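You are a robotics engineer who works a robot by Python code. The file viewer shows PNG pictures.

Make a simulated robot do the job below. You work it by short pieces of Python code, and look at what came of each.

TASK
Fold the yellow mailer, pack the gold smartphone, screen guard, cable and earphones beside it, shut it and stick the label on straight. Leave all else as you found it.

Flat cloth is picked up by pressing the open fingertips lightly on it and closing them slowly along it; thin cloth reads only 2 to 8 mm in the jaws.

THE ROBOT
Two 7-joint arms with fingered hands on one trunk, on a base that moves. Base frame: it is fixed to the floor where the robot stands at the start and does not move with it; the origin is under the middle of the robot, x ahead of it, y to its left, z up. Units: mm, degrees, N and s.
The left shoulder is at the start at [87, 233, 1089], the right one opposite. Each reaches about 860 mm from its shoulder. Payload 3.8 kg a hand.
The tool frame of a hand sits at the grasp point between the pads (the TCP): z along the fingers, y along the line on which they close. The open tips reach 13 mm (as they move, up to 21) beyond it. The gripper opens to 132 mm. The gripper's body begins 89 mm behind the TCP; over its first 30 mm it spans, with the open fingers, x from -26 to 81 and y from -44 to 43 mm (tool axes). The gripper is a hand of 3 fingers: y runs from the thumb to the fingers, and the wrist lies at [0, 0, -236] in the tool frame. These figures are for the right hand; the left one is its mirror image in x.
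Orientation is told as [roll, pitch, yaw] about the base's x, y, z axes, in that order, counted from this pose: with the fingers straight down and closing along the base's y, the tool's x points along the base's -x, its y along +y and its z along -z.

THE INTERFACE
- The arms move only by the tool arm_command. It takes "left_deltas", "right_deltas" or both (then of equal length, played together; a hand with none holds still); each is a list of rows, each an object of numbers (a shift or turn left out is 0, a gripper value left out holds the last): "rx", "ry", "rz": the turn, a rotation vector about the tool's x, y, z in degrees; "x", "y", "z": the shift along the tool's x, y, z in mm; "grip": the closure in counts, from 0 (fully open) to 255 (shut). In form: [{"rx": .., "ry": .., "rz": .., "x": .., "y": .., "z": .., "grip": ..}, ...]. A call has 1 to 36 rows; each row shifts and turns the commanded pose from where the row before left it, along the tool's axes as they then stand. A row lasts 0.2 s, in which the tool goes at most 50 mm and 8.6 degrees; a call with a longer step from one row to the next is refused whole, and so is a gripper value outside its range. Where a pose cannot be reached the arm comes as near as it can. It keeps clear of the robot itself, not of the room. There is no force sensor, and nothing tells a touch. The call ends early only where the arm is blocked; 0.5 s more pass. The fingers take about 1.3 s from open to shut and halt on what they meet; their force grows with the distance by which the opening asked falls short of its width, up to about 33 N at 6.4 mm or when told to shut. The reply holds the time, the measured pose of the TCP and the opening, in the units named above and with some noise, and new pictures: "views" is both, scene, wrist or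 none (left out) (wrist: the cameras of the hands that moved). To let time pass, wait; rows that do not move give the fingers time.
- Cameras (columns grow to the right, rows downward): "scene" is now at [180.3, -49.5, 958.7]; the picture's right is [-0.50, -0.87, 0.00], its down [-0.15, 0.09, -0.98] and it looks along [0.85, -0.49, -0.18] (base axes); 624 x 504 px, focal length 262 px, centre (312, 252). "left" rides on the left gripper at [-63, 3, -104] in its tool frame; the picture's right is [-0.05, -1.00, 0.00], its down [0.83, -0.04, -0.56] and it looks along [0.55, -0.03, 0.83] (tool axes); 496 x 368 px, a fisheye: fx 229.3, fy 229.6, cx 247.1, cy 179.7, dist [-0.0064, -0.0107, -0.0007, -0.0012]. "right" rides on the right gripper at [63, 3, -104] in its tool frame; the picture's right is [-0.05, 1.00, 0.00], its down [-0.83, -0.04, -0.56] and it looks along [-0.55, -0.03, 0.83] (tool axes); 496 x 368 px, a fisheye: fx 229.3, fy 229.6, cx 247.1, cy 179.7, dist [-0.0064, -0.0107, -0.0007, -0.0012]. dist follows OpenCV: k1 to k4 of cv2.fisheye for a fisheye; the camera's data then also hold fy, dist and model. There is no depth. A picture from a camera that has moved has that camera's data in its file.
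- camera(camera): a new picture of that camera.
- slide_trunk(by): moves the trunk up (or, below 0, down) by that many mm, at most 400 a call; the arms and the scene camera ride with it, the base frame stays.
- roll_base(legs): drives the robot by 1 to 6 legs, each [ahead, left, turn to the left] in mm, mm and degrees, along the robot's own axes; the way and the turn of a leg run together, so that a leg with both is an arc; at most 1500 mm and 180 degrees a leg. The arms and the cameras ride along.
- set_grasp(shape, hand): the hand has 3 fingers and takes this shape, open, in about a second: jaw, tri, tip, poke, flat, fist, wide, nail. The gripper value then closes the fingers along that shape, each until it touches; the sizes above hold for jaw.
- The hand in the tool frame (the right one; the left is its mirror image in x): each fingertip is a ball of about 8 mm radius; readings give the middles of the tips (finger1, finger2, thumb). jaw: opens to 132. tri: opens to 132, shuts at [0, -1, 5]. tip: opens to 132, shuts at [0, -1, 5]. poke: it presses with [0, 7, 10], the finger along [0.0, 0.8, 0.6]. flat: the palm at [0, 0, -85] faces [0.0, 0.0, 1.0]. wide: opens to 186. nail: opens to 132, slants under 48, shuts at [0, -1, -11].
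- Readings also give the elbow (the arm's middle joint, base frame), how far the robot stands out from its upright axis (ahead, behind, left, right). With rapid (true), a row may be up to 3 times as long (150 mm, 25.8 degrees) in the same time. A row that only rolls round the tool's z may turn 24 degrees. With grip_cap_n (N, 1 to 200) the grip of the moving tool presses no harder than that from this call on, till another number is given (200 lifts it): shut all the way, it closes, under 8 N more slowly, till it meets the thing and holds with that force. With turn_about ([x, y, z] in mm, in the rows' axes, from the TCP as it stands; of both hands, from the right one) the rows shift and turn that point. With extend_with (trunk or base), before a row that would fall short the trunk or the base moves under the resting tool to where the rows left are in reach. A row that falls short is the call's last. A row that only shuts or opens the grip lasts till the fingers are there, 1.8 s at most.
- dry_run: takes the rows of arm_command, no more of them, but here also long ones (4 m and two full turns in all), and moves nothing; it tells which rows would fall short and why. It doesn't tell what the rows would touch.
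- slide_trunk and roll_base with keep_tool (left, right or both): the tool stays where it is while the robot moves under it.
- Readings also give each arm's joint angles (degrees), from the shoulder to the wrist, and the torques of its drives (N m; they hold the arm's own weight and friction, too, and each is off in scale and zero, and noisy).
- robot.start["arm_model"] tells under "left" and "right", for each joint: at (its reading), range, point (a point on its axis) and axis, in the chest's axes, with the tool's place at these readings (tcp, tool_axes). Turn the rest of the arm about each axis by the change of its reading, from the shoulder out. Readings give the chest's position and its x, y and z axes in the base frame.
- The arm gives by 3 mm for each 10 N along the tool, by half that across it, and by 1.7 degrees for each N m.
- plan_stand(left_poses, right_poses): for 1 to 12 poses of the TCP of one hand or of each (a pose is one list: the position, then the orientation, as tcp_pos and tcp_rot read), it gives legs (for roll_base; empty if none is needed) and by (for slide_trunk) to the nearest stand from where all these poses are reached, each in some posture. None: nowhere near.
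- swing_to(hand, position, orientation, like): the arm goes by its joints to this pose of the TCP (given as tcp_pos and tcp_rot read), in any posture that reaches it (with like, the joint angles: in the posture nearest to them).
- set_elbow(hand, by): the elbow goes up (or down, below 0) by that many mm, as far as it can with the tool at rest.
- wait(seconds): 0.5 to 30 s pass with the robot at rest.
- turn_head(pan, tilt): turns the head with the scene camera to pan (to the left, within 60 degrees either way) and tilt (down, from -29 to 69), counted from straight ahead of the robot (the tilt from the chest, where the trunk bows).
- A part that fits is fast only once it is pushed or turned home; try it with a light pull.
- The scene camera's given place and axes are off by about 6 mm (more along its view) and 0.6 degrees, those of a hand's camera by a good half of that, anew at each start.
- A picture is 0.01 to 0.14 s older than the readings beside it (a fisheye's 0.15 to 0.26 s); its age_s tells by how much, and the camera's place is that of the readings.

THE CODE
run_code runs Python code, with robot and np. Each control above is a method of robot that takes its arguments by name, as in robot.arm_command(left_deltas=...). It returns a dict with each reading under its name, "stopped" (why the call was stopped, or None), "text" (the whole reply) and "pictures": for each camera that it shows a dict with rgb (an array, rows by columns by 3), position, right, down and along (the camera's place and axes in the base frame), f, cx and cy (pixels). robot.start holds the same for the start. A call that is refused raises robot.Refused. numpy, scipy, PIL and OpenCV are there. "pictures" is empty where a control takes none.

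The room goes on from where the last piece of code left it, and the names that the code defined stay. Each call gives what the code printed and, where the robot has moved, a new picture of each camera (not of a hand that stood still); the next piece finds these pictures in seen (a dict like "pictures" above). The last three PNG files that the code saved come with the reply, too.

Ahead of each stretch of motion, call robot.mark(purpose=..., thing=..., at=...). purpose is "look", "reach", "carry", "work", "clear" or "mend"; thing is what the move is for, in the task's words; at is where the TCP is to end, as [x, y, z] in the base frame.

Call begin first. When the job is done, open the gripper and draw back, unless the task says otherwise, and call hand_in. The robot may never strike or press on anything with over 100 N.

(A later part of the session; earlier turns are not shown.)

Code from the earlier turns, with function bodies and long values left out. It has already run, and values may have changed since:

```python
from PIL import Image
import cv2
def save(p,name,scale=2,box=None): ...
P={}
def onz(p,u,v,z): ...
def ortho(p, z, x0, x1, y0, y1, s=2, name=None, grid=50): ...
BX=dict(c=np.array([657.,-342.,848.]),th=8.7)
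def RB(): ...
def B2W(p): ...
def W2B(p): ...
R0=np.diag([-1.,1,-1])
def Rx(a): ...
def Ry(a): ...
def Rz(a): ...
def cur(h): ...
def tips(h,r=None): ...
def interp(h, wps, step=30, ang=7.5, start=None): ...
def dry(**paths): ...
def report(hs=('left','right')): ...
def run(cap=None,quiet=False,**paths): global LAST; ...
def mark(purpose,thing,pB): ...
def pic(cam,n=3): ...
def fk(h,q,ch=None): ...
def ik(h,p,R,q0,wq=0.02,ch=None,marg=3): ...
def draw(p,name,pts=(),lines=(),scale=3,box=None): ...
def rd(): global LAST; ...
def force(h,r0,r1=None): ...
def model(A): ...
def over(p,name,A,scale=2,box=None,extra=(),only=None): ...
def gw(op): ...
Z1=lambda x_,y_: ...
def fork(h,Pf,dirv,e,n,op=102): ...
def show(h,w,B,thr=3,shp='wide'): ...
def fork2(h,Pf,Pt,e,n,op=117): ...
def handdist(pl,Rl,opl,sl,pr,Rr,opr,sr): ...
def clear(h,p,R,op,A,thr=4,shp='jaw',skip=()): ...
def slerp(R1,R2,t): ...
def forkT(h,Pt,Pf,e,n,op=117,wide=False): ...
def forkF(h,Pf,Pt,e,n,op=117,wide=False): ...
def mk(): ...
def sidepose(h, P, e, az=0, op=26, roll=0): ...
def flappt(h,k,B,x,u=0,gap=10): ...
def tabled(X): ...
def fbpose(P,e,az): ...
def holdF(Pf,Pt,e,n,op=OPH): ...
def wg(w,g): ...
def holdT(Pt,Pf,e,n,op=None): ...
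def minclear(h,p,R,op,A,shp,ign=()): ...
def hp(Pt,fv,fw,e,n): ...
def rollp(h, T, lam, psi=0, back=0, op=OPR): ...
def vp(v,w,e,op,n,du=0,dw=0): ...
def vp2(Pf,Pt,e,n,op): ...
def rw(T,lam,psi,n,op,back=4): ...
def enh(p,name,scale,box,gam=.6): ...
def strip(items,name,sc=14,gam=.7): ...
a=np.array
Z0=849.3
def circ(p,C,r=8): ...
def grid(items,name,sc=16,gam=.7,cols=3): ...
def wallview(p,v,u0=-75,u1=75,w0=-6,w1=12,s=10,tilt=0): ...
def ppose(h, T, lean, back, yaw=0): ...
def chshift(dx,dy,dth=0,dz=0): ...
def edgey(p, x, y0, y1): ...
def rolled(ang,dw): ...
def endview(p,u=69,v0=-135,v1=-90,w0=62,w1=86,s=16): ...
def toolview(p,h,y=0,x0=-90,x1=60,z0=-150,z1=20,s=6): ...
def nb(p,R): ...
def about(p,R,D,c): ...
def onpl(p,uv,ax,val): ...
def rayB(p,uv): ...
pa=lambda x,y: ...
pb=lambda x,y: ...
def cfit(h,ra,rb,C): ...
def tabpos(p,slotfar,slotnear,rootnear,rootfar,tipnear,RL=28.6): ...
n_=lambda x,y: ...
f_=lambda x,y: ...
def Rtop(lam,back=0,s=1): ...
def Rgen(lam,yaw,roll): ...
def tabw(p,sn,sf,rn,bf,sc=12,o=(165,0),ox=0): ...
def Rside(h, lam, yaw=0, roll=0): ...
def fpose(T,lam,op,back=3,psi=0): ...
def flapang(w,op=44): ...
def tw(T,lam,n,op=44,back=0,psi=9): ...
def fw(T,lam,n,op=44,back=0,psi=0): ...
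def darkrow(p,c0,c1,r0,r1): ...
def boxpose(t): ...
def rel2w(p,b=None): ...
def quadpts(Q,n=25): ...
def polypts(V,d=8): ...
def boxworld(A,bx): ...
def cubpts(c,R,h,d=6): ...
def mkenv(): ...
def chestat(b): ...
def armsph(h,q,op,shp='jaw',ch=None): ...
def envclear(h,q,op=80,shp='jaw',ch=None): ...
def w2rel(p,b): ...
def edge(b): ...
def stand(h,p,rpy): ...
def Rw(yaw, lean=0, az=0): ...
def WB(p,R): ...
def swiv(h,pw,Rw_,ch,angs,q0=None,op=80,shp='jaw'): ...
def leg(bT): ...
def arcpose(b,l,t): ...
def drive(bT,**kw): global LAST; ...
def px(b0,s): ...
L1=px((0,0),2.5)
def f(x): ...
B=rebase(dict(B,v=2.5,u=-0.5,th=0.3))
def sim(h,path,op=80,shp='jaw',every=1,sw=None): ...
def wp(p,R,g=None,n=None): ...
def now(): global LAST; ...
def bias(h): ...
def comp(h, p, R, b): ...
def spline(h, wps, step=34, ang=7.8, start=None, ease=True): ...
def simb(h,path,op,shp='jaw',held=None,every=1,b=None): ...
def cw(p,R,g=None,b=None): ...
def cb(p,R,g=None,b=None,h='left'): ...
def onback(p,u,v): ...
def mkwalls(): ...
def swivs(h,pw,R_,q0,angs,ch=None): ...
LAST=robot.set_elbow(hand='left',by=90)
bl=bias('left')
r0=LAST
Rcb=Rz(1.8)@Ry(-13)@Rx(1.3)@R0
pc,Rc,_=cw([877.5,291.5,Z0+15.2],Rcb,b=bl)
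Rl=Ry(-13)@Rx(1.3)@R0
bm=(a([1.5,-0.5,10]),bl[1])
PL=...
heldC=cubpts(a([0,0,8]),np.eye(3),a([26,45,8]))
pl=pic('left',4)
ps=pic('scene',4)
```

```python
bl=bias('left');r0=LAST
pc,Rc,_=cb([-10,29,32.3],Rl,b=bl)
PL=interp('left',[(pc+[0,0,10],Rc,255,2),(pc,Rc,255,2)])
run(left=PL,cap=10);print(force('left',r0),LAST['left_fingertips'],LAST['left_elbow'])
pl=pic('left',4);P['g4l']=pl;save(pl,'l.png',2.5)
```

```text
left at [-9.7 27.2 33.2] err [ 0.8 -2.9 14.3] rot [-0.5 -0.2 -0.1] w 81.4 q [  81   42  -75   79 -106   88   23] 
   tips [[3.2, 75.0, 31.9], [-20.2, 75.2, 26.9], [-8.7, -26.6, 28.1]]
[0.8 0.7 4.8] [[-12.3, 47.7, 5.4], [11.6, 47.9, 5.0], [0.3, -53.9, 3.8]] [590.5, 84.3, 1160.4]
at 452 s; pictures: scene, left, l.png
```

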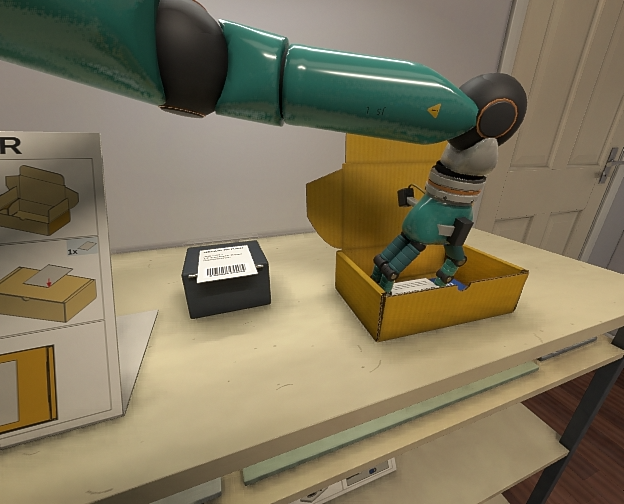

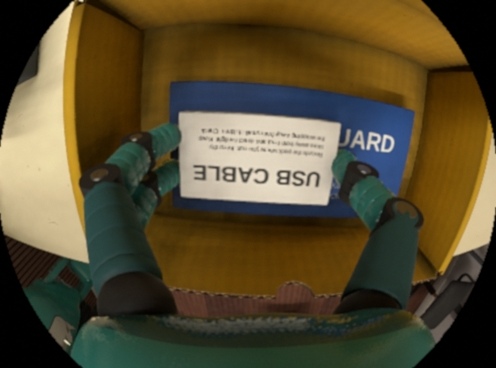

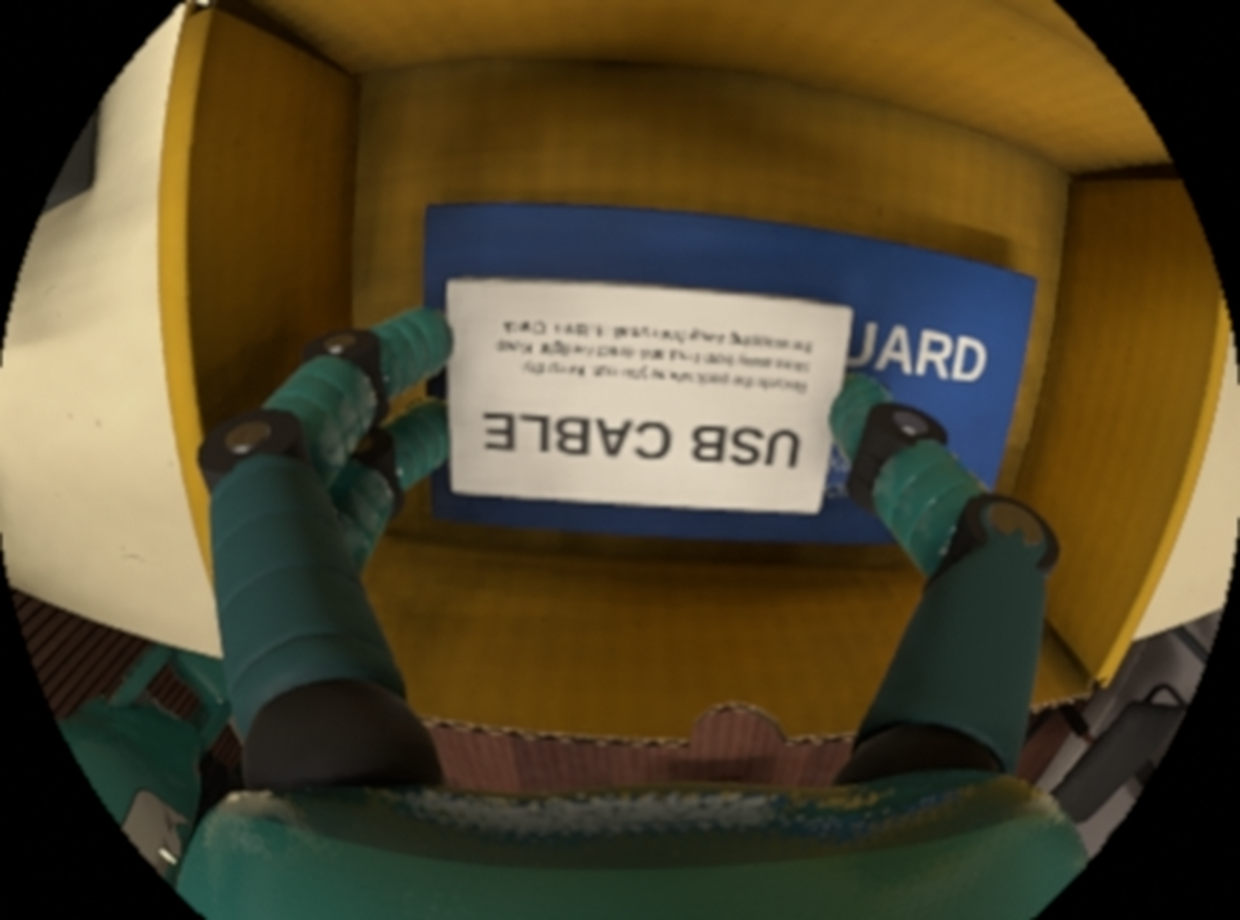

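```python
bl=(bias('left')[0]-a([0,0,1.5]),bias('left')[1]);bm=(a([2,-1,8.5]),bl[1]);pc,Rc=cur('left')
P1=[(pc+[0,0,2],Rc,gw(102))]*3
Rgr=Rz(55.5)@Rx(0.4)@R0
P2=spline('left',[(pc+[-3,0,45],Rc,gw(102)),cb([-18,32,140],Ry(-10)@R0,gw(82),bl),cw([578,-70,1060],Rw(10,8),None,bl),cw([655,30,1100],Rw(18,5),None,bm),cw([765,170,1090],Rw(30,2),None,bm),cw([795,380,1020],Rw(48),None,bm),cw([799,462,Z0+80],Rgr,None,bm)],step=38,start=P1[-1])
PL=P1+P2
simb('left',PL,90,'wide',b=bm,every=2);r=dry(left=PL)
if 'every row is in reach' in r['text']:
    mark('clear','cable',PL[6][0])
    run(left=PL[:7],cap=10,quiet=True)
    robot.mark(purpose='reach',thing='earphones',at=[799,462,862])
    run(left=PL[7:18],cap=10,quiet=True);print(LAST['left_elbow'],envclear('left',LAST['left_joint angles'],82))
    if envclear('left',LAST['left_joint angles'],82)['card'][0]>55:
        run(left=PL[18:],cap=10);print(LAST['left_elbow'],envclear('left',LAST['left_joint angles'],82))
    pl=pic('left',6);P['g5l']=pl;save(pl,'l.png',2.5)
    im=ortho(pl,Z0+14,730,870,390,530,6,None,grid=20)
    for t in B2W(tips('left')): cv2.circle(im,(int((530-t[1])*6),int((870-t[0])*6)),48,(255,0,0),1)
    Image.fromarray(im).save('o.png')
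```

```text
0 [ 588 -190  879] [  81   42  -75   79 -106   88   23] 0.0 el [ 592   88 1157] {'card': (57, 'upper'), 'disp': (146, 'fcL1'), 'box': (11, 'fbL1'), 'wall': (312, 'upper')} 
2 [ 588 -190  879] [  81   42  -75   79 -106   88   23] 0.0 el [ 592   88 1157] {'card': (57, 'upper'), 'disp': (146, 'fcL1'), 'box': (11, 'fbL1'), 'wall': (312, 'upper')} 
4 [ 583 -191  938] [  85   45  -73   82 -102   93   23] 0.0 el [ 597   92 1187] {'card': (72, 'upper'), 'disp': (151, 'fcL1'), 'box': (21, 'fbtip'), 'wall': (313, 'upper')} 
6 [ 579 -174 1005] [ 89  51 -68  87 -96  97  24] 0.0 el [ 609  114 1218] {'card': (83, 'upper'), 'disp': (157, 'fctip'), 'box': (57, 'cam'), 'wall': (303, 'upper')} 
8 [ 578  -95 1044] [ 87  65 -64 104 -89 100  31] 0.0 el [ 633  187 1240] {'card': (89, 'upper'), 'disp': (127, 'fctip'), 'box': (73, 'cam'), 'wall': (269, 'upper')} 
10 [ 597  -31 1077] [ 87  78 -60 111 -82 101  31] 0.0 el [ 638  255 1261] {'card': (102, 'upper'), 'disp': (137, 'fctip'), 'box': (69, 'thtip'), 'wall': (255, 'upper')} 
12 [ 652   27 1100] [ 84  89 -58 108 -78 100  22] 0.0 el [ 630  320 1275] {'card': (93, 'fcL1'), 'disp': (157, 'fbtip'), 'box': (59, 'thtip'), 'wall': (250, 'cam')} 
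14 [ 706   86 1098] [ 80  99 -59 103 -77  97  13] 0.0 el [ 613  371 1284] {'card': (69, 'fbL1'), 'disp': (157, 'fbtip'), 'box': (108, 'thtip'), 'wall': (187, 'cam')} 
16 [ 756  148 1092] [ 76 106 -61  96 -75  94   3] 0.0 el [ 595  404 1292] {'card': (99, 'fbL1'), 'disp': (158, 'fbtip'), 'box': (182, 'thtip'), 'wall': (130, 'cam')} 
18 [ 777  217 1082] [ 72 114 -66  94 -71  90  -3] 0.0 el [ 569  438 1305] {'card': (123, 'fbL1'), 'disp': (162, 'thtip'), 'box': (251, 'thL0'), 'wall': (101, 'cam')} 
20 [ 788  296 1059] [ 69 122 -74  91 -67  83  -9] 0.0 el [ 540  466 1319] {'card': (138, 'fbL1'), 'disp': (182, 'thtip'), 'box': (325, 'thL1'), 'wall': (82, 'cam')} 
22 [ 794  368 1027] [ 67 127 -84  88 -63  75 -16] 0.0 el [ 523  480 1325] {'card': (150, 'fbL2'), 'disp': (222, 'thtip'), 'box': (397, 'thL1'), 'wall': (70, 'cam')} 
24 [798 426 979] [ 65 126 -96  83 -57  67 -21] 0.0 el [ 524  481 1320] {'card': (149, 'fore'), 'disp': (263, 'thtip'), 'box': (434, 'upper'), 'wall': (62, 'cam')} 
26 [799 462 929] [  64  123 -107   78  -50   58  -27] 0.0 el [ 538  474 1309] {'card': (128, 'fore'), 'disp': (293, 'thL1'), 'box': (434, 'upper'), 'wall': (59, 'cam')} 
every row is in reach
left fingertips at the last pose, as now bent (base frame): [[767.0, 499.0, 923.0], [753.0, 479.0, 923.0], [843.0, 432.0, 923.0]]
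[580.3, 423.5, 1300.3] {'card': (114, 'fbL1'), 'disp': (161, 'thtip'), 'box': (218, 'thL0'), 'wall': (114, 'cam')}
left at [258.5 659.4  78.5] err [ 1.4 -2.2  7. ] rot [-0.7 -0.3 -0.1] w 81.2 q [  58  122 -103   78  -48   57  -28] 
   tips [[228.0, 699.7, 73.4], [213.7, 681.2, 72.6], [296.4, 627.1, 74.2]]
[539.9, 469.3, 1311.0] {'card': (129, 'fore'), 'disp': (295, 'thL1'), 'box': (435, 'upper'), 'wall': (59, 'cam')}
at 460 s; pictures: scene, left, l.png, o.png
```

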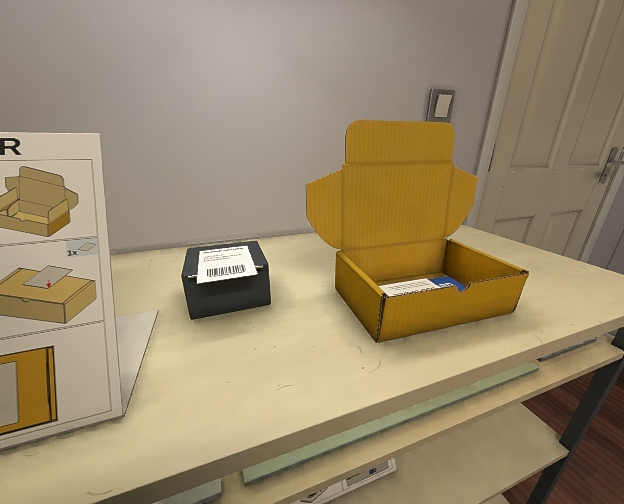

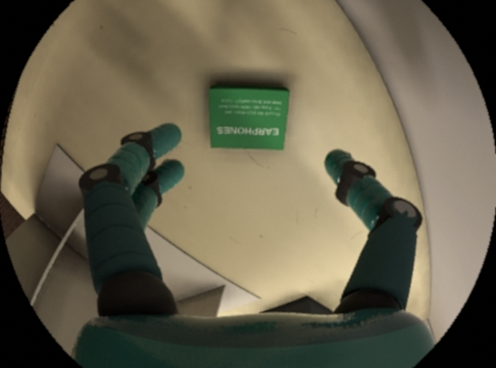

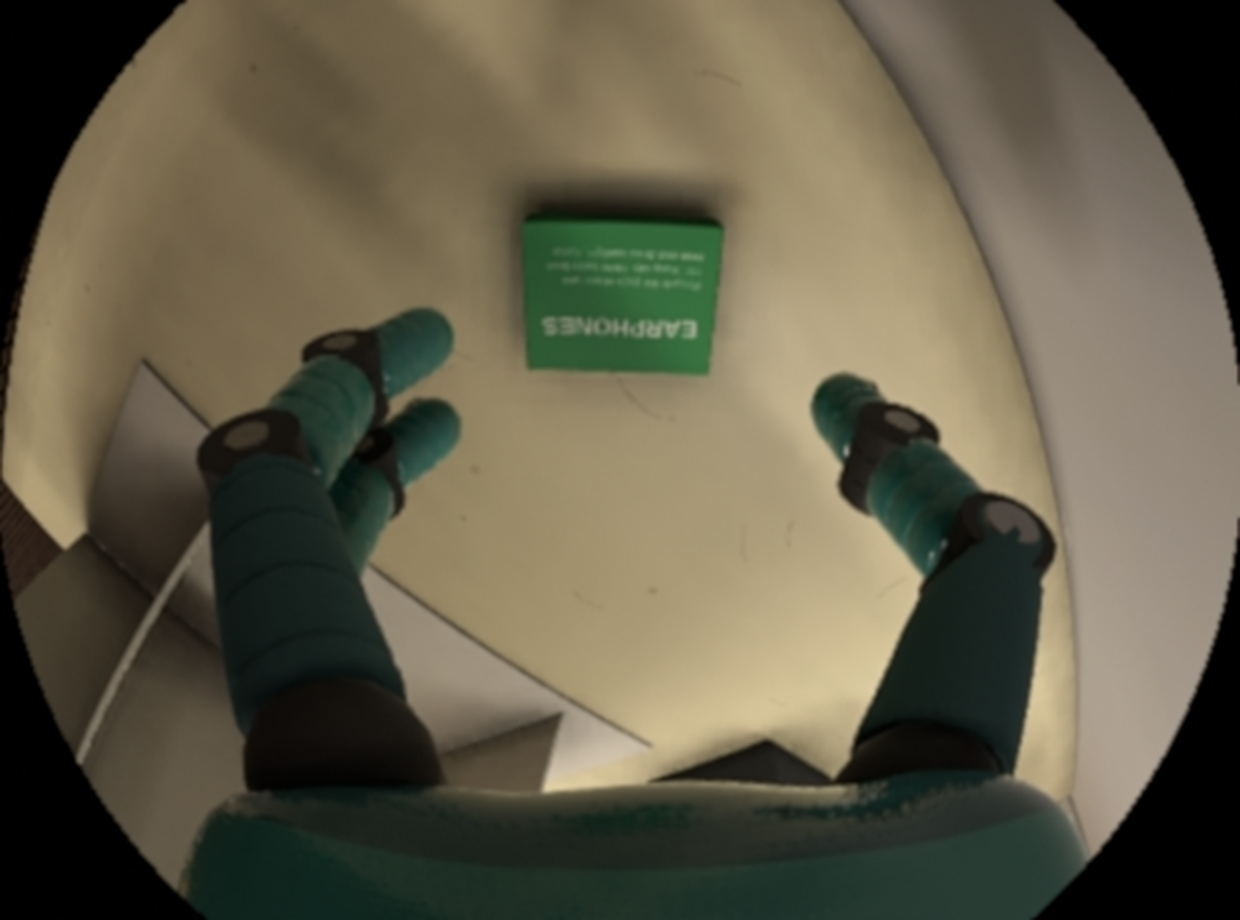

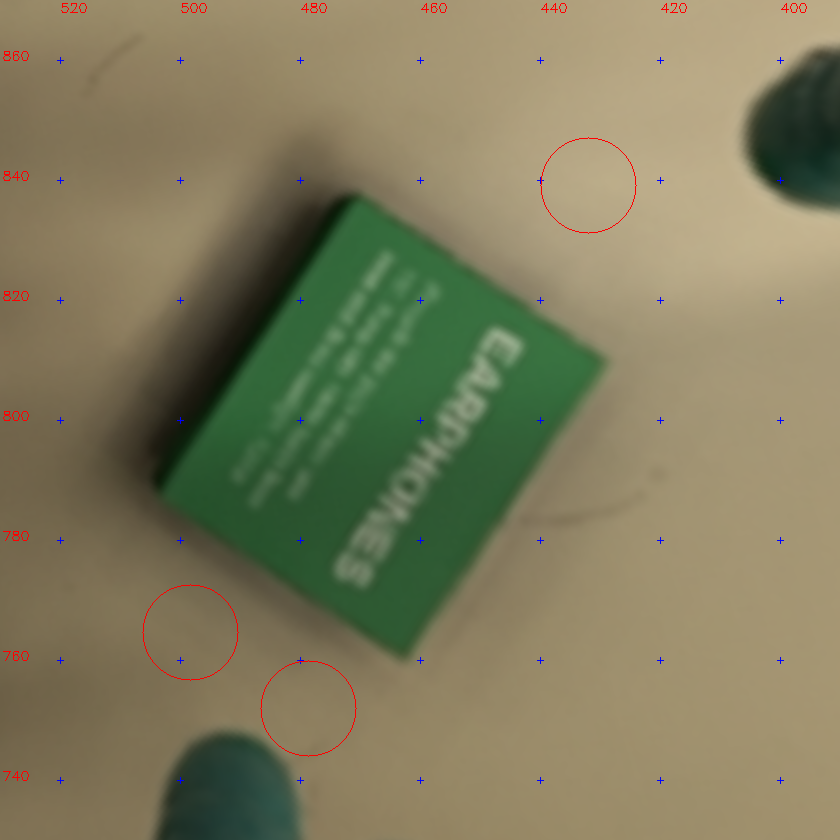

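```python
bl=bias('left');r0=LAST
Rgr=Rz(56)@Rx(0.4)@R0
pc,Rc,_=cw([798.3,465.8,Z0+14.6],Rgr,b=bl)
PL=interp('left',[(pc+[0,0,10],Rc,gw(78),2),(pc,Rc,gw(78),1)])+[(pc,Rc,255)]*3
run(left=PL,cap=10);rd();print(LAST['left_width'],force('left',r0),LAST['left_elbow'])
Rb=Rz(90)@Rx(0.4)@R0;bm=(a([1.5,-0.5,10]),bl[1])
PL=spline('left',[cw([797,460,Z0+55],Rgr,255,bl),cw([790,350,1000],Rw(58),None,bl),cw([755,140,1070],Rw(62),None,bm),cw([650,30,1080],Rw(70),None,bm),cw([570,-80,1045],Rw(80),None,bm),cb([-12,-40,145],Rb,None,bm),cb([-3,-52,104],Rb,None,bm)],step=36)
heldE=cubpts(a([0,0,8]),np.eye(3),a([26,31,8]))
simb('left',PL,60,'wide',heldE,b=bm,every=2)
pl=pic('left',3);save(pl,'l.png',2)
```

```text
left at [260.  665.6  15.5] err [ 2.7 -1.   7.9] rot [-0.9 -0.3 -0.3] w 57.0 q [  55  114 -111   75  -39   48  -33] 
   tips [[239.2, 697.8, 10.6], [223.6, 680.6, 10.3], [289.3, 641.4, 10.4]]
54.7 [-1.  -0.3  1. ] [565.2, 451.9, 1286.1]
0 [798 466 887] [  56  118 -108   77  -43   50  -30] 0.0 el [ 556  461 1297] {'card': (111, 'fore'), 'disp': (288, 'block'), 'box': (435, 'upper'), 'wall': (61, 'cam')} {'card': 138, 'disp': 289, 'box': 503, 'wall': 81}
2 [795 434 948] [ 57 124 -96  83 -52  60 -20] 0.0 el [ 533  473 1321] {'card': (138, 'fore'), 'disp': (272, 'thL1'), 'box': (435, 'upper'), 'wall': (68, 'cam')} {'card': 152, 'disp': 259, 'box': 465, 'wall': 88}
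4 [791 368 995] [ 58 125 -83  89 -60  68  -5] 0.0 el [ 529  472 1328] {'card': (150, 'fbL2'), 'disp': (220, 'thtip'), 'box': (389, 'block'), 'wall': (82, 'cam')} {'card': 161, 'disp': 202, 'box': 398, 'wall': 100}
6 [ 785  300 1026] [ 60 122 -73  93 -64  76   8] 0.0 el [ 541  463 1323] {'card': (128, 'fbL2'), 'disp': (176, 'thtip'), 'box': (332, 'block'), 'wall': (98, 'cam')} {'card': 160, 'disp': 156, 'box': 332, 'wall': 115}
8 [ 776  226 1051] [ 65 115 -65  94 -69  85  22] 0.0 el [ 568  440 1305] {'card': (108, 'fbL2'), 'disp': (141, 'fbtip'), 'box': (272, 'block'), 'wall': (117, 'thL2')} {'card': 138, 'disp': 126, 'box': 261, 'wall': 134}
10 [ 760  155 1068] [ 70 106 -60  94 -73  92  34] 0.0 el [ 597  405 1286] {'card': (88, 'fbL2'), 'disp': (130, 'fbtip'), 'box': (208, 'fbtip'), 'wall': (141, 'thL2')} {'card': 120, 'disp': 126, 'box': 193, 'wall': 159}
12 [ 724   98 1075] [ 75  99 -59  98 -75  95  49] 0.0 el [ 614  374 1276] {'card': (77, 'fcL1'), 'disp': (137, 'fctip'), 'box': (146, 'fbtip'), 'wall': (183, 'thL2')} {'card': 110, 'disp': 134, 'box': 128, 'wall': 202}
14 [ 665   46 1080] [ 79  92 -58 105 -75  97  67] 0.0 el [ 627  339 1270] {'card': (96, 'fcL1'), 'disp': (139, 'fctip'), 'box': (84, 'thtip'), 'wall': (247, 'thL2')} {'card': 107, 'disp': 136, 'box': 64, 'wall': 269}
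16 [ 610  -11 1072] [ 83  82 -59 108 -77  98  85] 0.0 el [ 638  283 1260] {'card': (101, 'upper'), 'disp': (136, 'fctip'), 'box': (41, 'thtip'), 'wall': (252, 'upper')} {'card': 155, 'disp': 129, 'box': 46, 'wall': 331}
18 [ 570  -70 1048] [ 86  70 -62 105 -81  97  98] 0.0 el [ 638  218 1244] {'card': (91, 'upper'), 'disp': (147, 'thtip'), 'box': (54, 'thL1'), 'wall': (260, 'upper')} {'card': 216, 'disp': 131, 'box': 67, 'wall': 379}
20 [ 576 -145 1031] [ 88  58 -65  89 -85  96 100] 0.0 el [ 622  149 1231] {'card': (84, 'upper'), 'disp': (187, 'thtip'), 'box': (47, 'thL2'), 'wall': (285, 'upper')} {'card': 291, 'disp': 168, 'box': 70, 'wall': 385}
22 [ 585 -226 1013] [ 92  43 -69  64 -88  95  96] 0.0 el [ 581   72 1222] {'card': (110, 'upper'), 'disp': (242, 'upper'), 'box': (42, 'thL2'), 'wall': (312, 'upper')} {'card': 375, 'disp': 230, 'box': 67, 'wall': 389}
24 [ 595 -267  974] [ 92  32 -71  44 -91  91  90] 0.0 el [ 543   27 1203] {'card': (134, 'upper'), 'disp': (231, 'upper'), 'box': (29, 'thL2'), 'wall': (312, 'upper')} {'card': 417, 'disp': 259, 'box': 49, 'wall': 386}
25 [ 601 -271  953] [ 91  30 -71  40 -91  90  88] 0.0 el [ 537   21 1193] {'card': (135, 'upper'), 'disp': (222, 'upper'), 'box': (21, 'thL2'), 'wall': (312, 'upper')} {'card': 420, 'disp': 260, 'box': 34, 'wall': 381}
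at 462 s; pictures: scene, left, l.png
```

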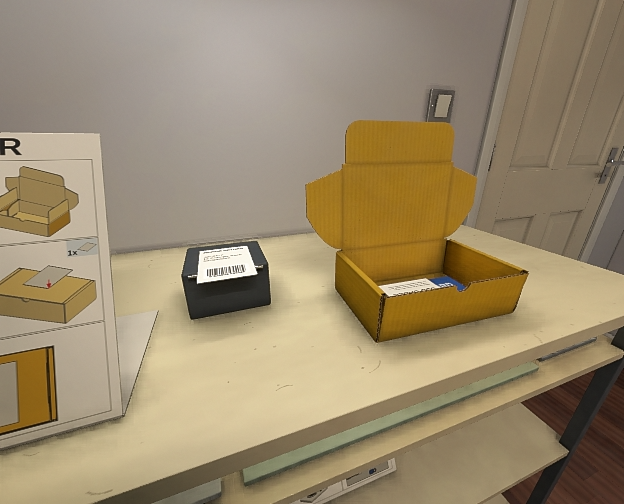

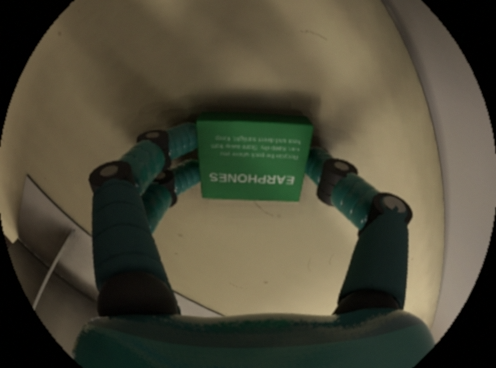

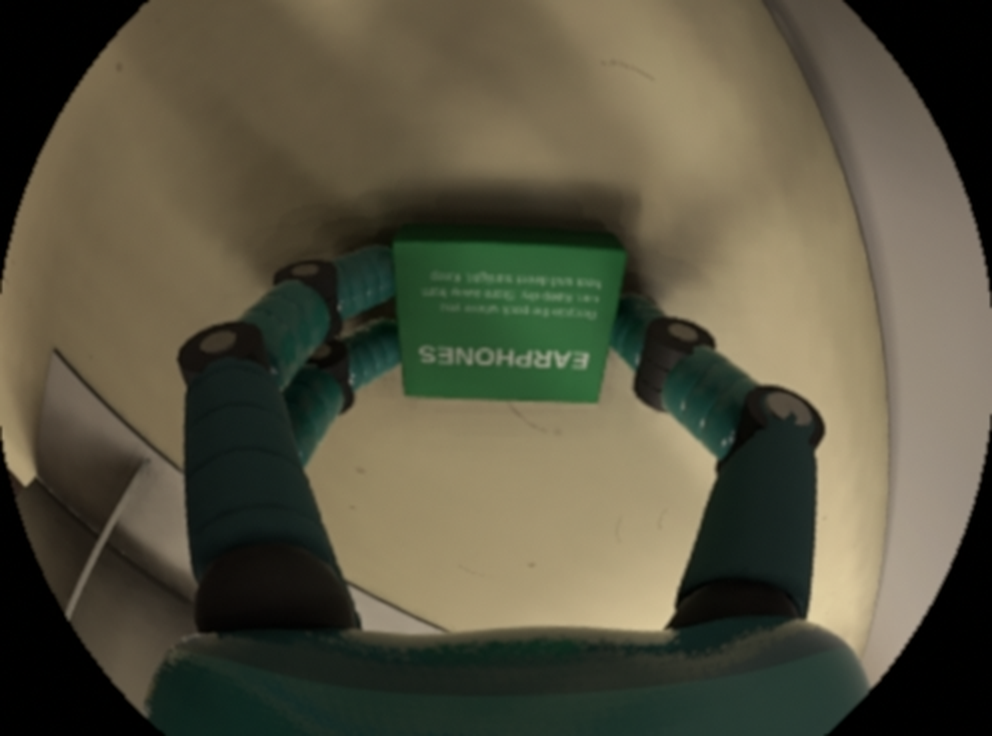

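```python
r=dry(left=PL+[cb([-3,-52,32],Rb,255,bm)])
if 'every row is in reach' in r['text']:
    mark('carry','earphones',[-3,-52,31])
    run(left=PL,cap=10);print(LAST['left_elbow'],LAST['left_fingertips'])
    pl=pic('left',4);P['g6l']=pl;save(pl,'l.png',2.5)
    ps=pic('scene',4);over(ps,'s.png',B,4,(290,60,560,360))
```

```text
every row is in reach
left fingertips at the last pose, as now bent (base frame): [[561.0, -262.0, 875.0], [563.0, -286.0, 875.0], [634.0, -268.0, 875.0]]
left at [ -5.  -52.1 109.9] err [-0.5 -0.6 15.9] rot [-0.7 -0.1 -0.5] w 54.0 q [ 92  31 -72  42 -90  90  89] 
   tips [[-41.0, -40.3, 105.6], [-40.7, -64.3, 105.3], [30.2, -52.1, 105.7]]
[543.4, 23.0, 1195.9] [[-11.6, 36.0, 4.7], [12.4, 35.6, 5.0], [-0.2, -35.3, 3.8]]
at 468 s; pictures: scene, left, l.png, s.png
```

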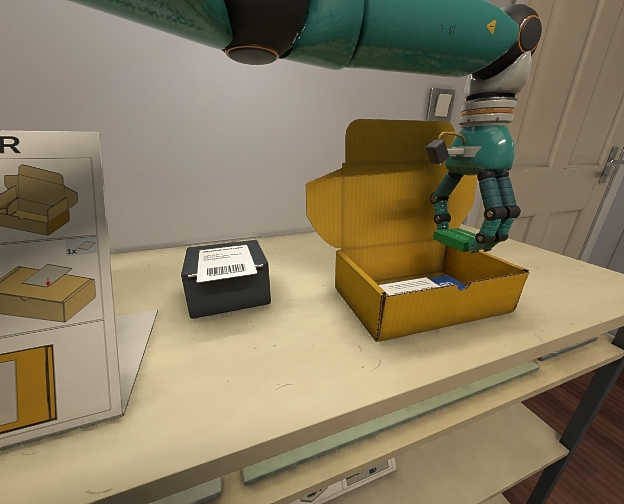

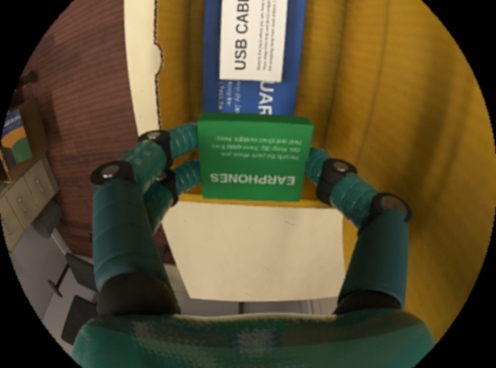

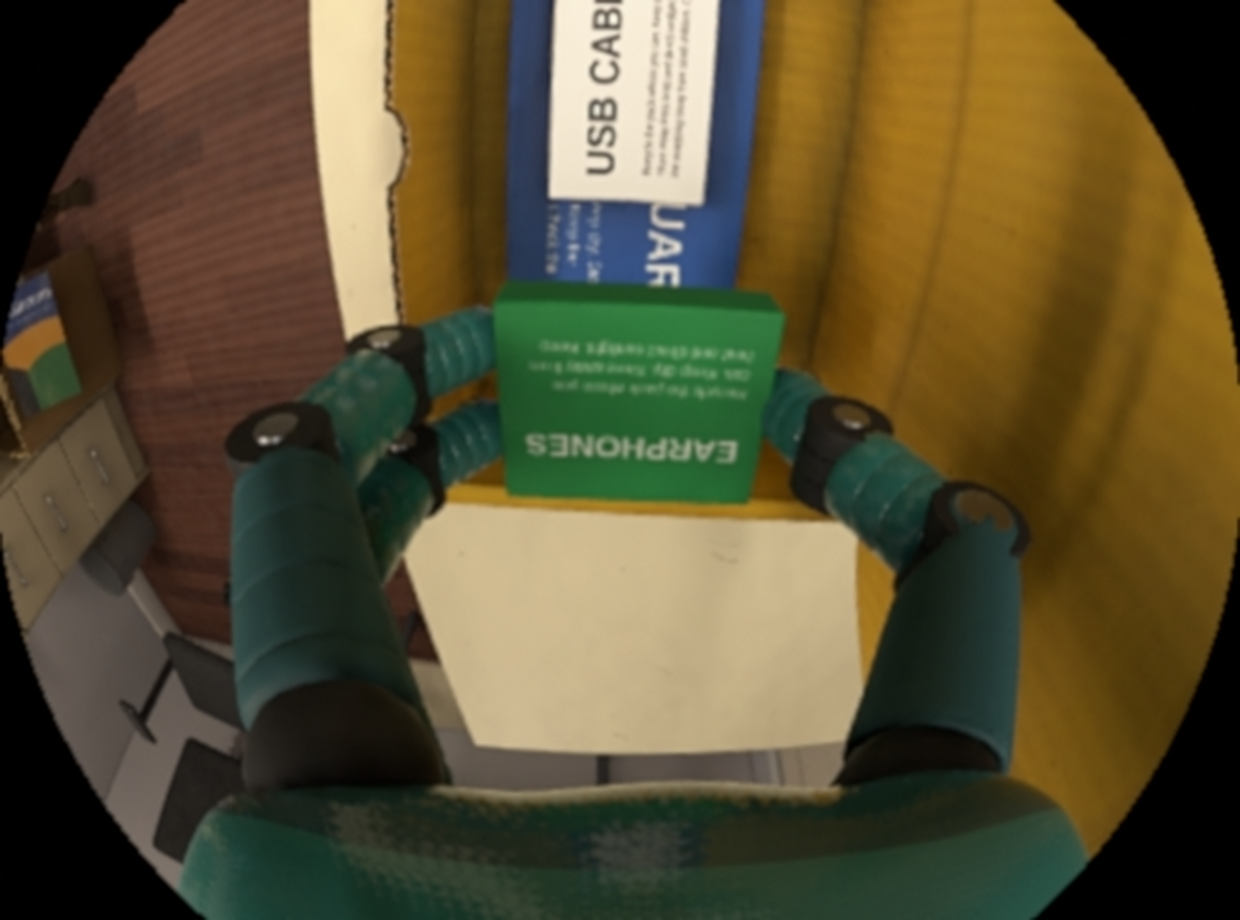

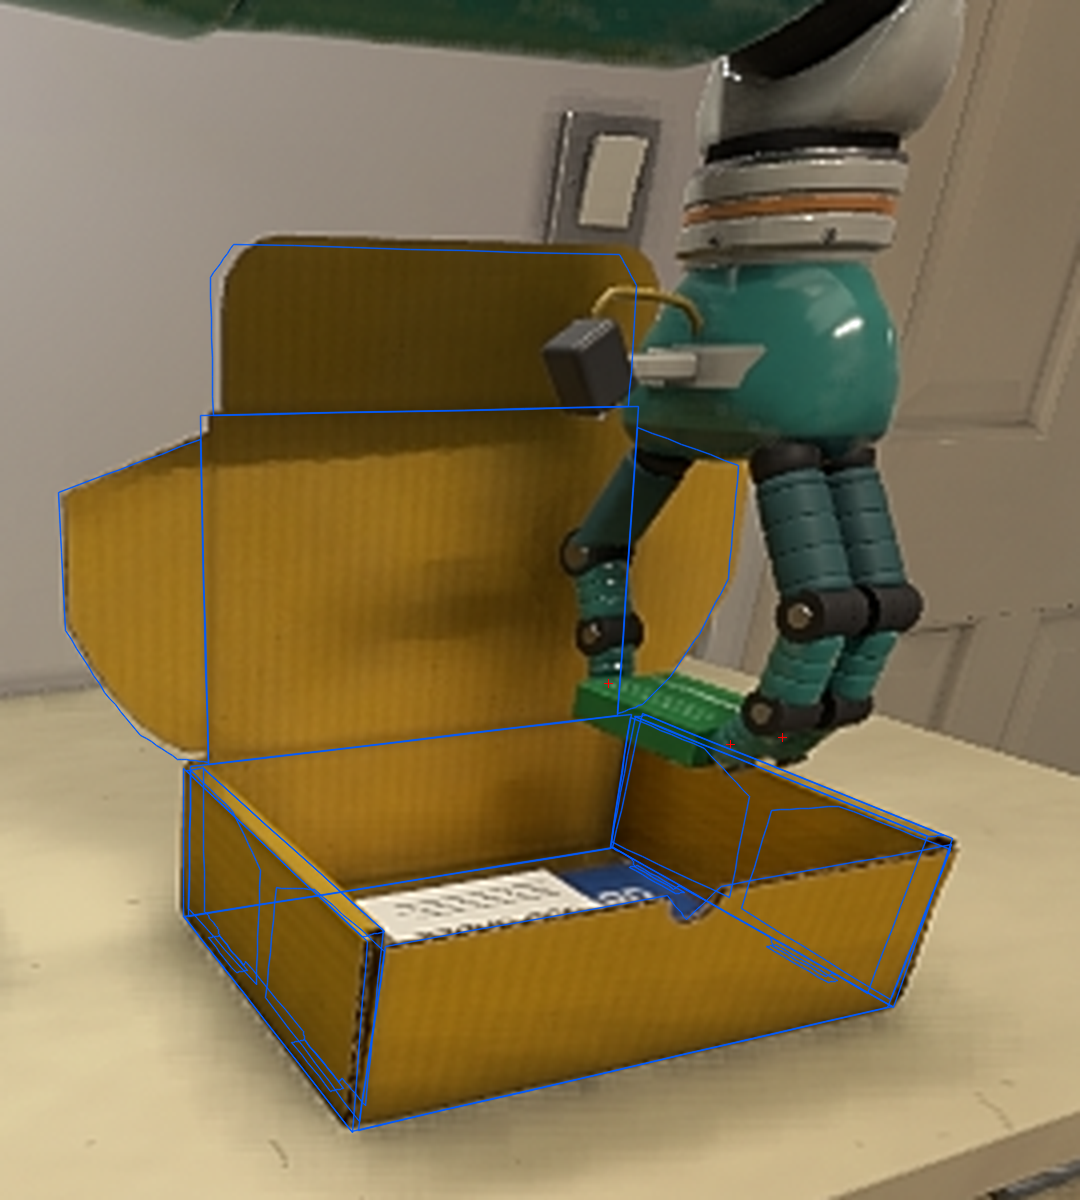

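```python
print('front top',W2B(onz(pl,*L1(398,280),Z0+71)),'back hinge',W2B(onz(pl,*L1(935,280),Z0+71)),'cable end',W2B(onz(pl,*L1(625,202),Z0+28)),'guard',W2B(onz(pl,*L1(507,250),Z0+15)),W2B(onz(pl,*L1(740,250),Z0+15)))
bl=bias('left');r0=LAST
pc,Rc,_=cb([-3,-52,31.2],Rb,b=bl)
PL=interp('left',[(pc+[0,0,10],Rc,255,2),(pc,Rc,255,2)])
run(left=PL,cap=10);print(force('left',r0),LAST['left_fingertips'],LAST['left_elbow'])
pl=pic('left',4);P['g7l']=pl;save(pl,'l.png',2.5)
```

```text
front top [-70.6 -34.7  71. ] back hinge [ 82.6 -25.   71. ] cable end [ -8.  -19.9  28. ] guard [-49.8 -40.5  15. ] [ 34.6 -36.7  15. ]
left at [ -3.1 -52.4  32.9] err [-0.7 -1.  17.6] rot [-0.9 -0.3 -0.2] w 54.0 q [ 86  27 -74  38 -92  83  87] 
   tips [[-39.2, -41.0, 28.3], [-38.7, -65.0, 28.1], [32.1, -52.1, 29.0]]
[0.6 0.4 5. ] [[-11.6, 36.0, 4.7], [12.4, 35.6, 5.0], [-0.2, -35.3, 3.8]] [532.6, 14.9, 1158.6]
at 469 s; pictures: scene, left, l.png
```

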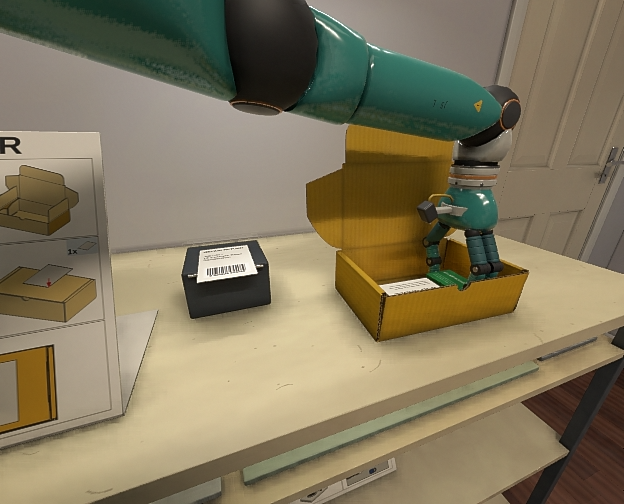

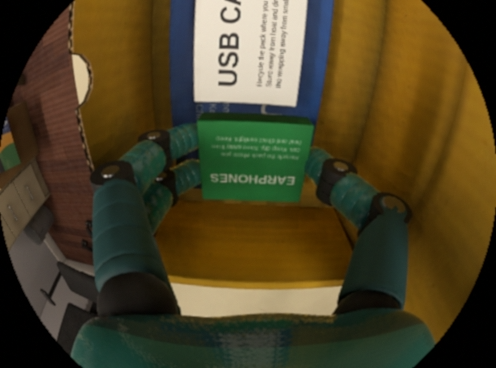

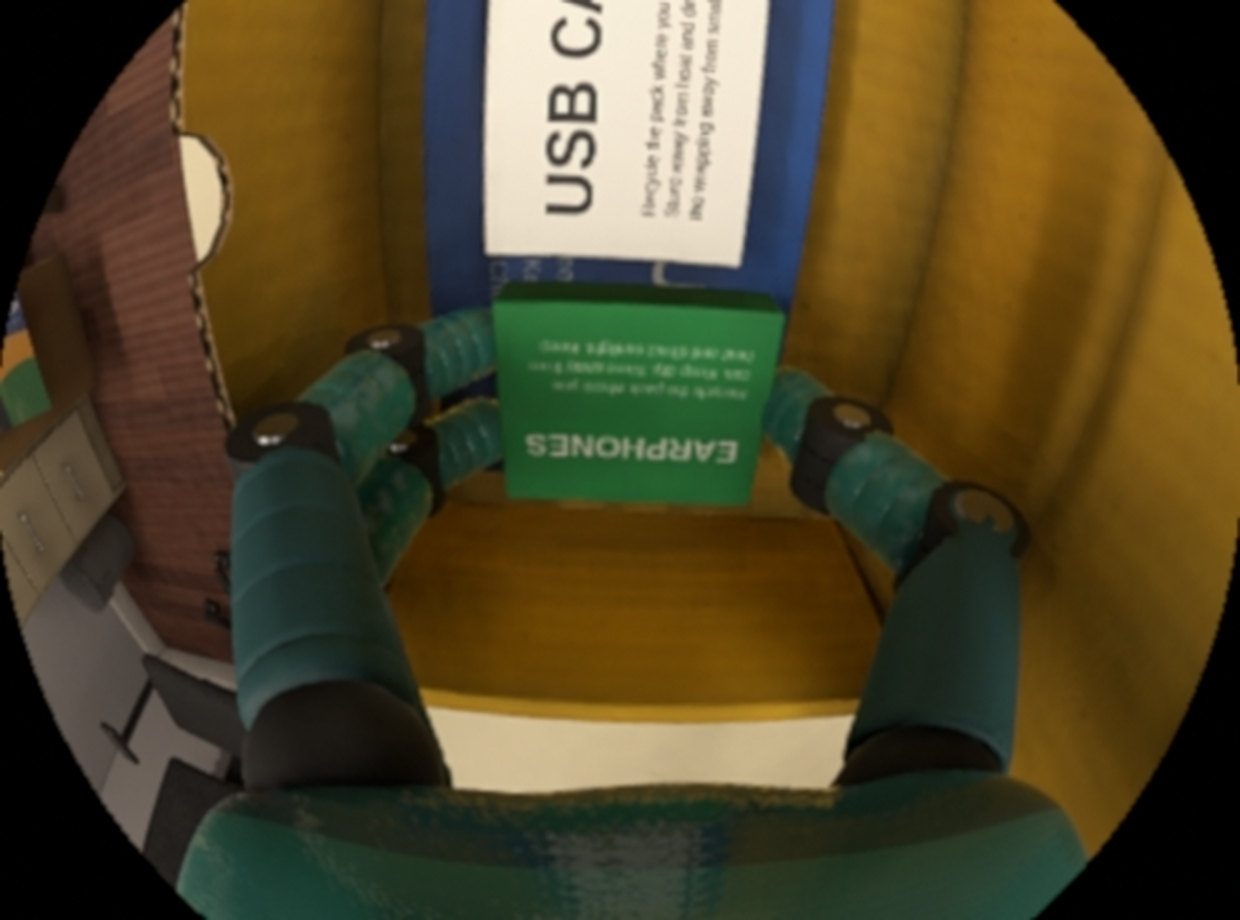

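```python
def lidA(lam,phi=0,tau=0,b=None):
    b=b if b is not None else B['b'];return dict(B,b=b,lid=lam+90-b,dL=phi,dR=phi,tuck=tau)
def lidfr(A):
    F=model(A)[1]['lid'];return F[:3,3],F[:3,0],F[:3,2]   # hinge, along the lid, inner normal
O_,a_,b_=lidfr(lidA(-9));print(O_,a_,b_)
def tipsT(op): return a([[0,-(op/2+8.3),4.0],[12,op/2+8,5],[-12,op/2+8,5]])
def flappose(h,lam,phi,gam,dl,op,rm=33,hm=104,gap=17.3,b=None,alpha=None):
    s=1 if h=='left' else -1;O,aa,bb=lidfr(lidA(lam,b=b));V=a([0,s,0.]);c,sn=np.cos(np.radians(phi)),np.sin(np.radians(phi))
    d=V*c+bb*sn;n=V*sn-bb*c
    w=aa+np.tan(np.radians(gam))*d+np.tan(np.radians(dl))*n;z=-w/np.linalg.norm(w)
    y0=n-(n@z)*z;y0/=np.linalg.norm(y0);e=d-(d@z)*z-(d@y0)*y0;e/=np.linalg.norm(e);T=tipsT(op)
    def Rof(al):
        y=y0*np.cos(np.radians(al))+e*np.sin(np.radians(al));return np.stack([np.cross(y,z),y,z],1)
    def g(al):
        X=T@Rof(al).T;return min((X[1]-X[0])@n,(X[2]-X[0])@n)-gap
    from scipy.optimize import brentq
    al=alpha if alpha is not None else brentq(g,0,80)
    R=Rof(al);X=T@R.T;k=1+int((X[2]-X[0])@n<(X[1]-X[0])@n)
    mid=(X[0]+X[k])/2 if alpha is None else (X[0]+(X[1]+X[2])/2)/2
    C=O+V*105.5;p=C+hm*aa+rm*d-mid
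    return p,R,al,np.round([[(p+x-C)@d,(p+x-C)@aa,(p+x-C)@n] for x in X],0).astype(int).tolist()
bC=[*(BX['c'][:2]+(Rz(BX['th'])@[-520,0,0])[:2]),BX['th']];print(bC,edge(bC));chC=chestat(bC)
SEQ=[(-9,0,25,-20),(-8,25,32,-10),(-7,50,33,2),(-6,75,31,13),(-4,100,24,22),(10,100,20,22),(25,100,16,22),(40,100,13,22),(52,100,10,22)]
q=a([60,40,-40,70,-110,100,-60.])
for lam,phi,gam,dl in SEQ:
    p,R,al,rt=flappose('left',lam,phi,gam,dl,14)
    q,e=ik('left',p,R,q,ch=chC);c=fk('left',q,chC)[2]
    print(lam,phi,p.round(),round(al),rt,clear('left',p,R,14,lidA(lam,phi),thr=6),'\n      q',q.round().astype(int),round(e,1),'wrist',c[5].round(),round(np.linalg.norm(c[5]-c[1])),'el',c[3].round())
```

```text
[75.1  0.  71.6] [0.2 0.  1. ] [-1.   0.   0.2]
[np.float64(80.93514681310785), np.float64(-264.4056527027674), np.float64(5.03955923973339)] 383.51899064917836
-9 0 [ 94. 136. 181.] 35 [[20, 108, -9], [46, 100, 9], [30, 113, 22]] {'fbtip:dL': -2, 'fbL0:dL': -1, 'fbL1:dL': 2, 'thtip:dL': 0, 'thL0:dL': 5} 
      q [  75   38  -32   65 -103   92 -105] 0.0 wrist [ 53. 231. 393.] 554 el [-200.  351.  288.]
-8 25 [ 80. 135. 183.] 36 [[21, 111, -9], [45, 97, 9], [30, 109, 23]] {'fbtip:dL': -1, 'fbL0:dL': 0, 'fbL1:dL': 5, 'thtip:dL': 0, 'thL0:dL': 4} 
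      q [  70   39  -29   76 -106   91  -76] 0.0 wrist [ 24. 233. 391.] 526 el [-212.  369.  267.]
-7 50 [ 67. 129. 184.] 36 [[22, 112, -9], [44, 96, 9], [28, 106, 23]] {'fbtip:dL': -1, 'fbL0:dL': 2, 'thtip:dL': 0, 'thL0:dL': 3} 
      q [  68   39  -27   84 -111   92  -50] 0.0 wrist [ -2. 217. 392.] 501 el [-217.  373.  254.]
-6 75 [ 58. 118. 184.] 35 [[22, 113, -9], [44, 95, 9], [25, 103, 22]] {'fbtip:dL': -1, 'fbL0:dL': 3, 'thtip:dL': 0, 'thL0:dL': 2} 
      q [  66   37  -26   90 -118   95  -25] 0.0 wrist [-24. 193. 392.] 481 el [-217.  365.  242.]
-4 100 [ 53. 105. 182.] 33 [[22, 113, -9], [44, 95, 9], [23, 99, 21]] {'fbtip:dL': -1, 'fbL0:dL': 4, 'thtip:dL': 1, 'thL0:dL': 1, 'thL1:dL': 6} 
      q [  66   34  -25   92 -124   98   -2] 0.0 wrist [-36. 170. 391.] 472 el [-215.  349.  232.]
10 100 [ 27. 105. 173.] 33 [[22, 112, -9], [44, 96, 9], [24, 98, 21]] {'fbtip:dL': -1, 'fbL0:dL': 4, 'thtip:dL': 1, 'thL0:dL': 1, 'thL1:dL': 5} 
      q [  57   36  -25  108 -131   93    1] 0.0 wrist [-97. 175. 362.] 411 el [-243.  375.  196.]
25 100 [  3. 105. 157.] 33 [[21, 111, -9], [45, 97, 9], [24, 98, 21]] {'fbtip:dL': -1, 'fbL0:dL': 4, 'thtip:dL': 1, 'thL0:dL': 1, 'thL1:dL': 4} 
      q [  47   38  -27  121 -143   86    3] 0.0 wrist [-154.  179.  318.] 356 el [-282.  398.  159.]
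40 100 [-17. 105. 136.] 33 [[21, 111, -9], [45, 97, 9], [24, 97, 21]] {'thL1:tuck': 5, 'thL2:tuck': 5, 'fbtip:dL': -1, 'fbL0:dL': 4, 'thtip:dL': 1, 'thL0:dL': 1, 'thL1:dL': 4} 
      q [  35   39  -30  129 -160   75    3] 0.0 wrist [-203.  182.  259.] 320 el [-333.  414.  121.]
52 100 [-28. 105. 115.] 33 [[21, 110, -9], [45, 98, 9], [25, 97, 21]] {'thL1:lid': 4, 'thL1:tuck': 3, 'thL2:tuck': 2, 'fbtip:dL': -1, 'fbL0:dL': 4, 'thtip:dL': 1, 'thL0:dL': 1, 'thL1:dL': 3} 
      q [  14    6   -7  129 -161   67  -44] 14.9 wrist [-223.  207.  204.] 322 el [-447.  269.   17.]
at 469 s; pictures: none, as the robot has not moved
```

```python
for du in(-520,-545):
    bC=[*(BX['c'][:2]+(Rz(BX['th'])@[du,0,0])[:2]),BX['th']];chC=chestat(bC);print('base',du)
    for lam,phi,gam,dl in[(-9,0,25,-20),(25,100,17,24),(52,100,14,26)]:
        p,R,al,rt=flappose('left',lam,phi,gam,dl,14);print(lam,clear('left',p,R,14,lidA(lam,phi),thr=6))
        q=[60,50,-40,100,-110,90,-60 if phi==0 else 0]
        for an in(30,10,-10,-30,-50):
            o=swiv('left',B2W(p),RB()@R,chC,[an],q0=q)[0];q=o[1];print('   ',o)
```

```text
base -520
-9 {'fbtip:dL': -2, 'fbL0:dL': -1, 'fbL1:dL': 2, 'thtip:dL': 0, 'thL0:dL': 5}
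    (30, [110, 50, -109, 66, -41, 55, -117], 0.0, [356, 116, 1304], (171, 'wrist'))
    (10, [96, 51, -80, 66, -66, 67, -107], 0.0, [359, 139, 1245], (163, 'fore'))
    (-10, [85, 47, -58, 66, -83, 78, -104], 0.0, [363, 138, 1194], (149, 'fore'))
    (-30, [77, 40, -37, 65, -99, 89, -104], 0.0, [368, 121, 1148], (141, 'fore'))
    (-50, [72, 31, -19, 65, -116, 100, -108], 0.0, [373, 89, 1111], (140, 'fore'))
25 {'fbtip:dL': -1, 'fbL0:dL': 4, 'thtip:dL': 1, 'thL0:dL': 1, 'thL1:dL': 4}
    (30, [111, 64, -113, 123, -146, 38, 63], 0.0, [307, 178, 1317], (202, 'cam'))
    (10, [83, 66, -78, 123, -137, 52, 39], 0.0, [298, 217, 1216], (202, 'cam'))
    (-10, [63, 59, -53, 123, -136, 65, 23], 0.0, [290, 216, 1126], (202, 'cam'))
    (-30, [50, 46, -34, 122, -139, 77, 9], 0.0, [281, 185, 1044], (202, 'cam'))
    (-50, [42, 32, -20, 122, -146, 88, -5], 0.0, [272, 128, 976], (196, 'upper'))
52 {'fbtip:dL': -1, 'fbL0:dL': 4, 'thtip:dL': 1, 'thL0:dL': 1, 'thL1:dL': 3}
    (30, [10, -20, 5, 129, -161, 68, -76], 3.9, [111, -126, 880], (203, 'cam'))
    (10, [10, -20, 6, 129, -161, 68, -76], 4.2, [113, -126, 880], (203, 'cam'))
    (-10, [10, -20, 6, 128, -161, 68, -76], 4.5, [114, -126, 880], (203, 'cam'))
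    (-30, [17, 28, -19, 128, -161, 55, -24], 14.2, [142, 123, 902], (195, 'cam'))
    (-50, [14, 20, -15, 128, -161, 56, -33], 11.0, [128, 84, 882], (197, 'cam'))
base -545
-9 {'fbtip:dL': -2, 'fbL0:dL': -1, 'fbL1:dL': 2, 'thtip:dL': 0, 'thL0:dL': 5}
    (30, [108, 45, -109, 55, -38, 59, -122], 0.0, [346, 92, 1290], (171, 'wrist'))
    (10, [96, 46, -81, 55, -64, 69, -113], 0.0, [348, 111, 1241], (168, 'fore'))
    (-10, [87, 43, -59, 55, -82, 78, -110], 0.0, [351, 111, 1200], (159, 'fore'))
    (-30, [81, 37, -39, 55, -99, 88, -110], 0.0, [355, 96, 1162], (153, 'fore'))
    (-50, [77, 29, -20, 54, -116, 97, -113], 0.0, [359, 71, 1131], (152, 'fore'))
25 {'fbtip:dL': -1, 'fbL0:dL': 4, 'thtip:dL': 1, 'thL0:dL': 1, 'thL1:dL': 4}
    (30, [111, 62, -112, 118, -142, 35, 59], 0.0, [289, 170, 1313], (202, 'cam'))
    (10, [84, 64, -79, 118, -135, 50, 35], 0.0, [281, 208, 1215], (202, 'cam'))
    (-10, [65, 57, -53, 117, -134, 62, 20], 0.0, [273, 207, 1128], (202, 'cam'))
    (-30, [52, 46, -34, 117, -138, 74, 7], 0.0, [265, 177, 1048], (202, 'cam'))
    (-50, [44, 31, -20, 116, -145, 85, -7], 0.0, [257, 122, 983], (202, 'cam'))
52 {'fbtip:dL': -1, 'fbL0:dL': 4, 'thtip:dL': 1, 'thL0:dL': 1, 'thL1:dL': 3}
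    (30, [14, -20, 8, 124, -161, 67, -77], 4.0, [109, -127, 884], (203, 'cam'))
    (10, [15, -20, 9, 124, -161, 68, -77], 4.3, [111, -127, 884], (203, 'cam'))
    (-10, [15, -20, 9, 124, -161, 68, -77], 4.6, [112, -127, 884], (203, 'cam'))
    (-30, [21, 30, -21, 124, -161, 53, -21], 12.7, [139, 129, 913], (197, 'cam'))
    (-50, [18, 21, -16, 124, -161, 55, -30], 9.5, [126, 89, 890], (199, 'cam'))
at 469 s; pictures: none, as the robot has not moved
```

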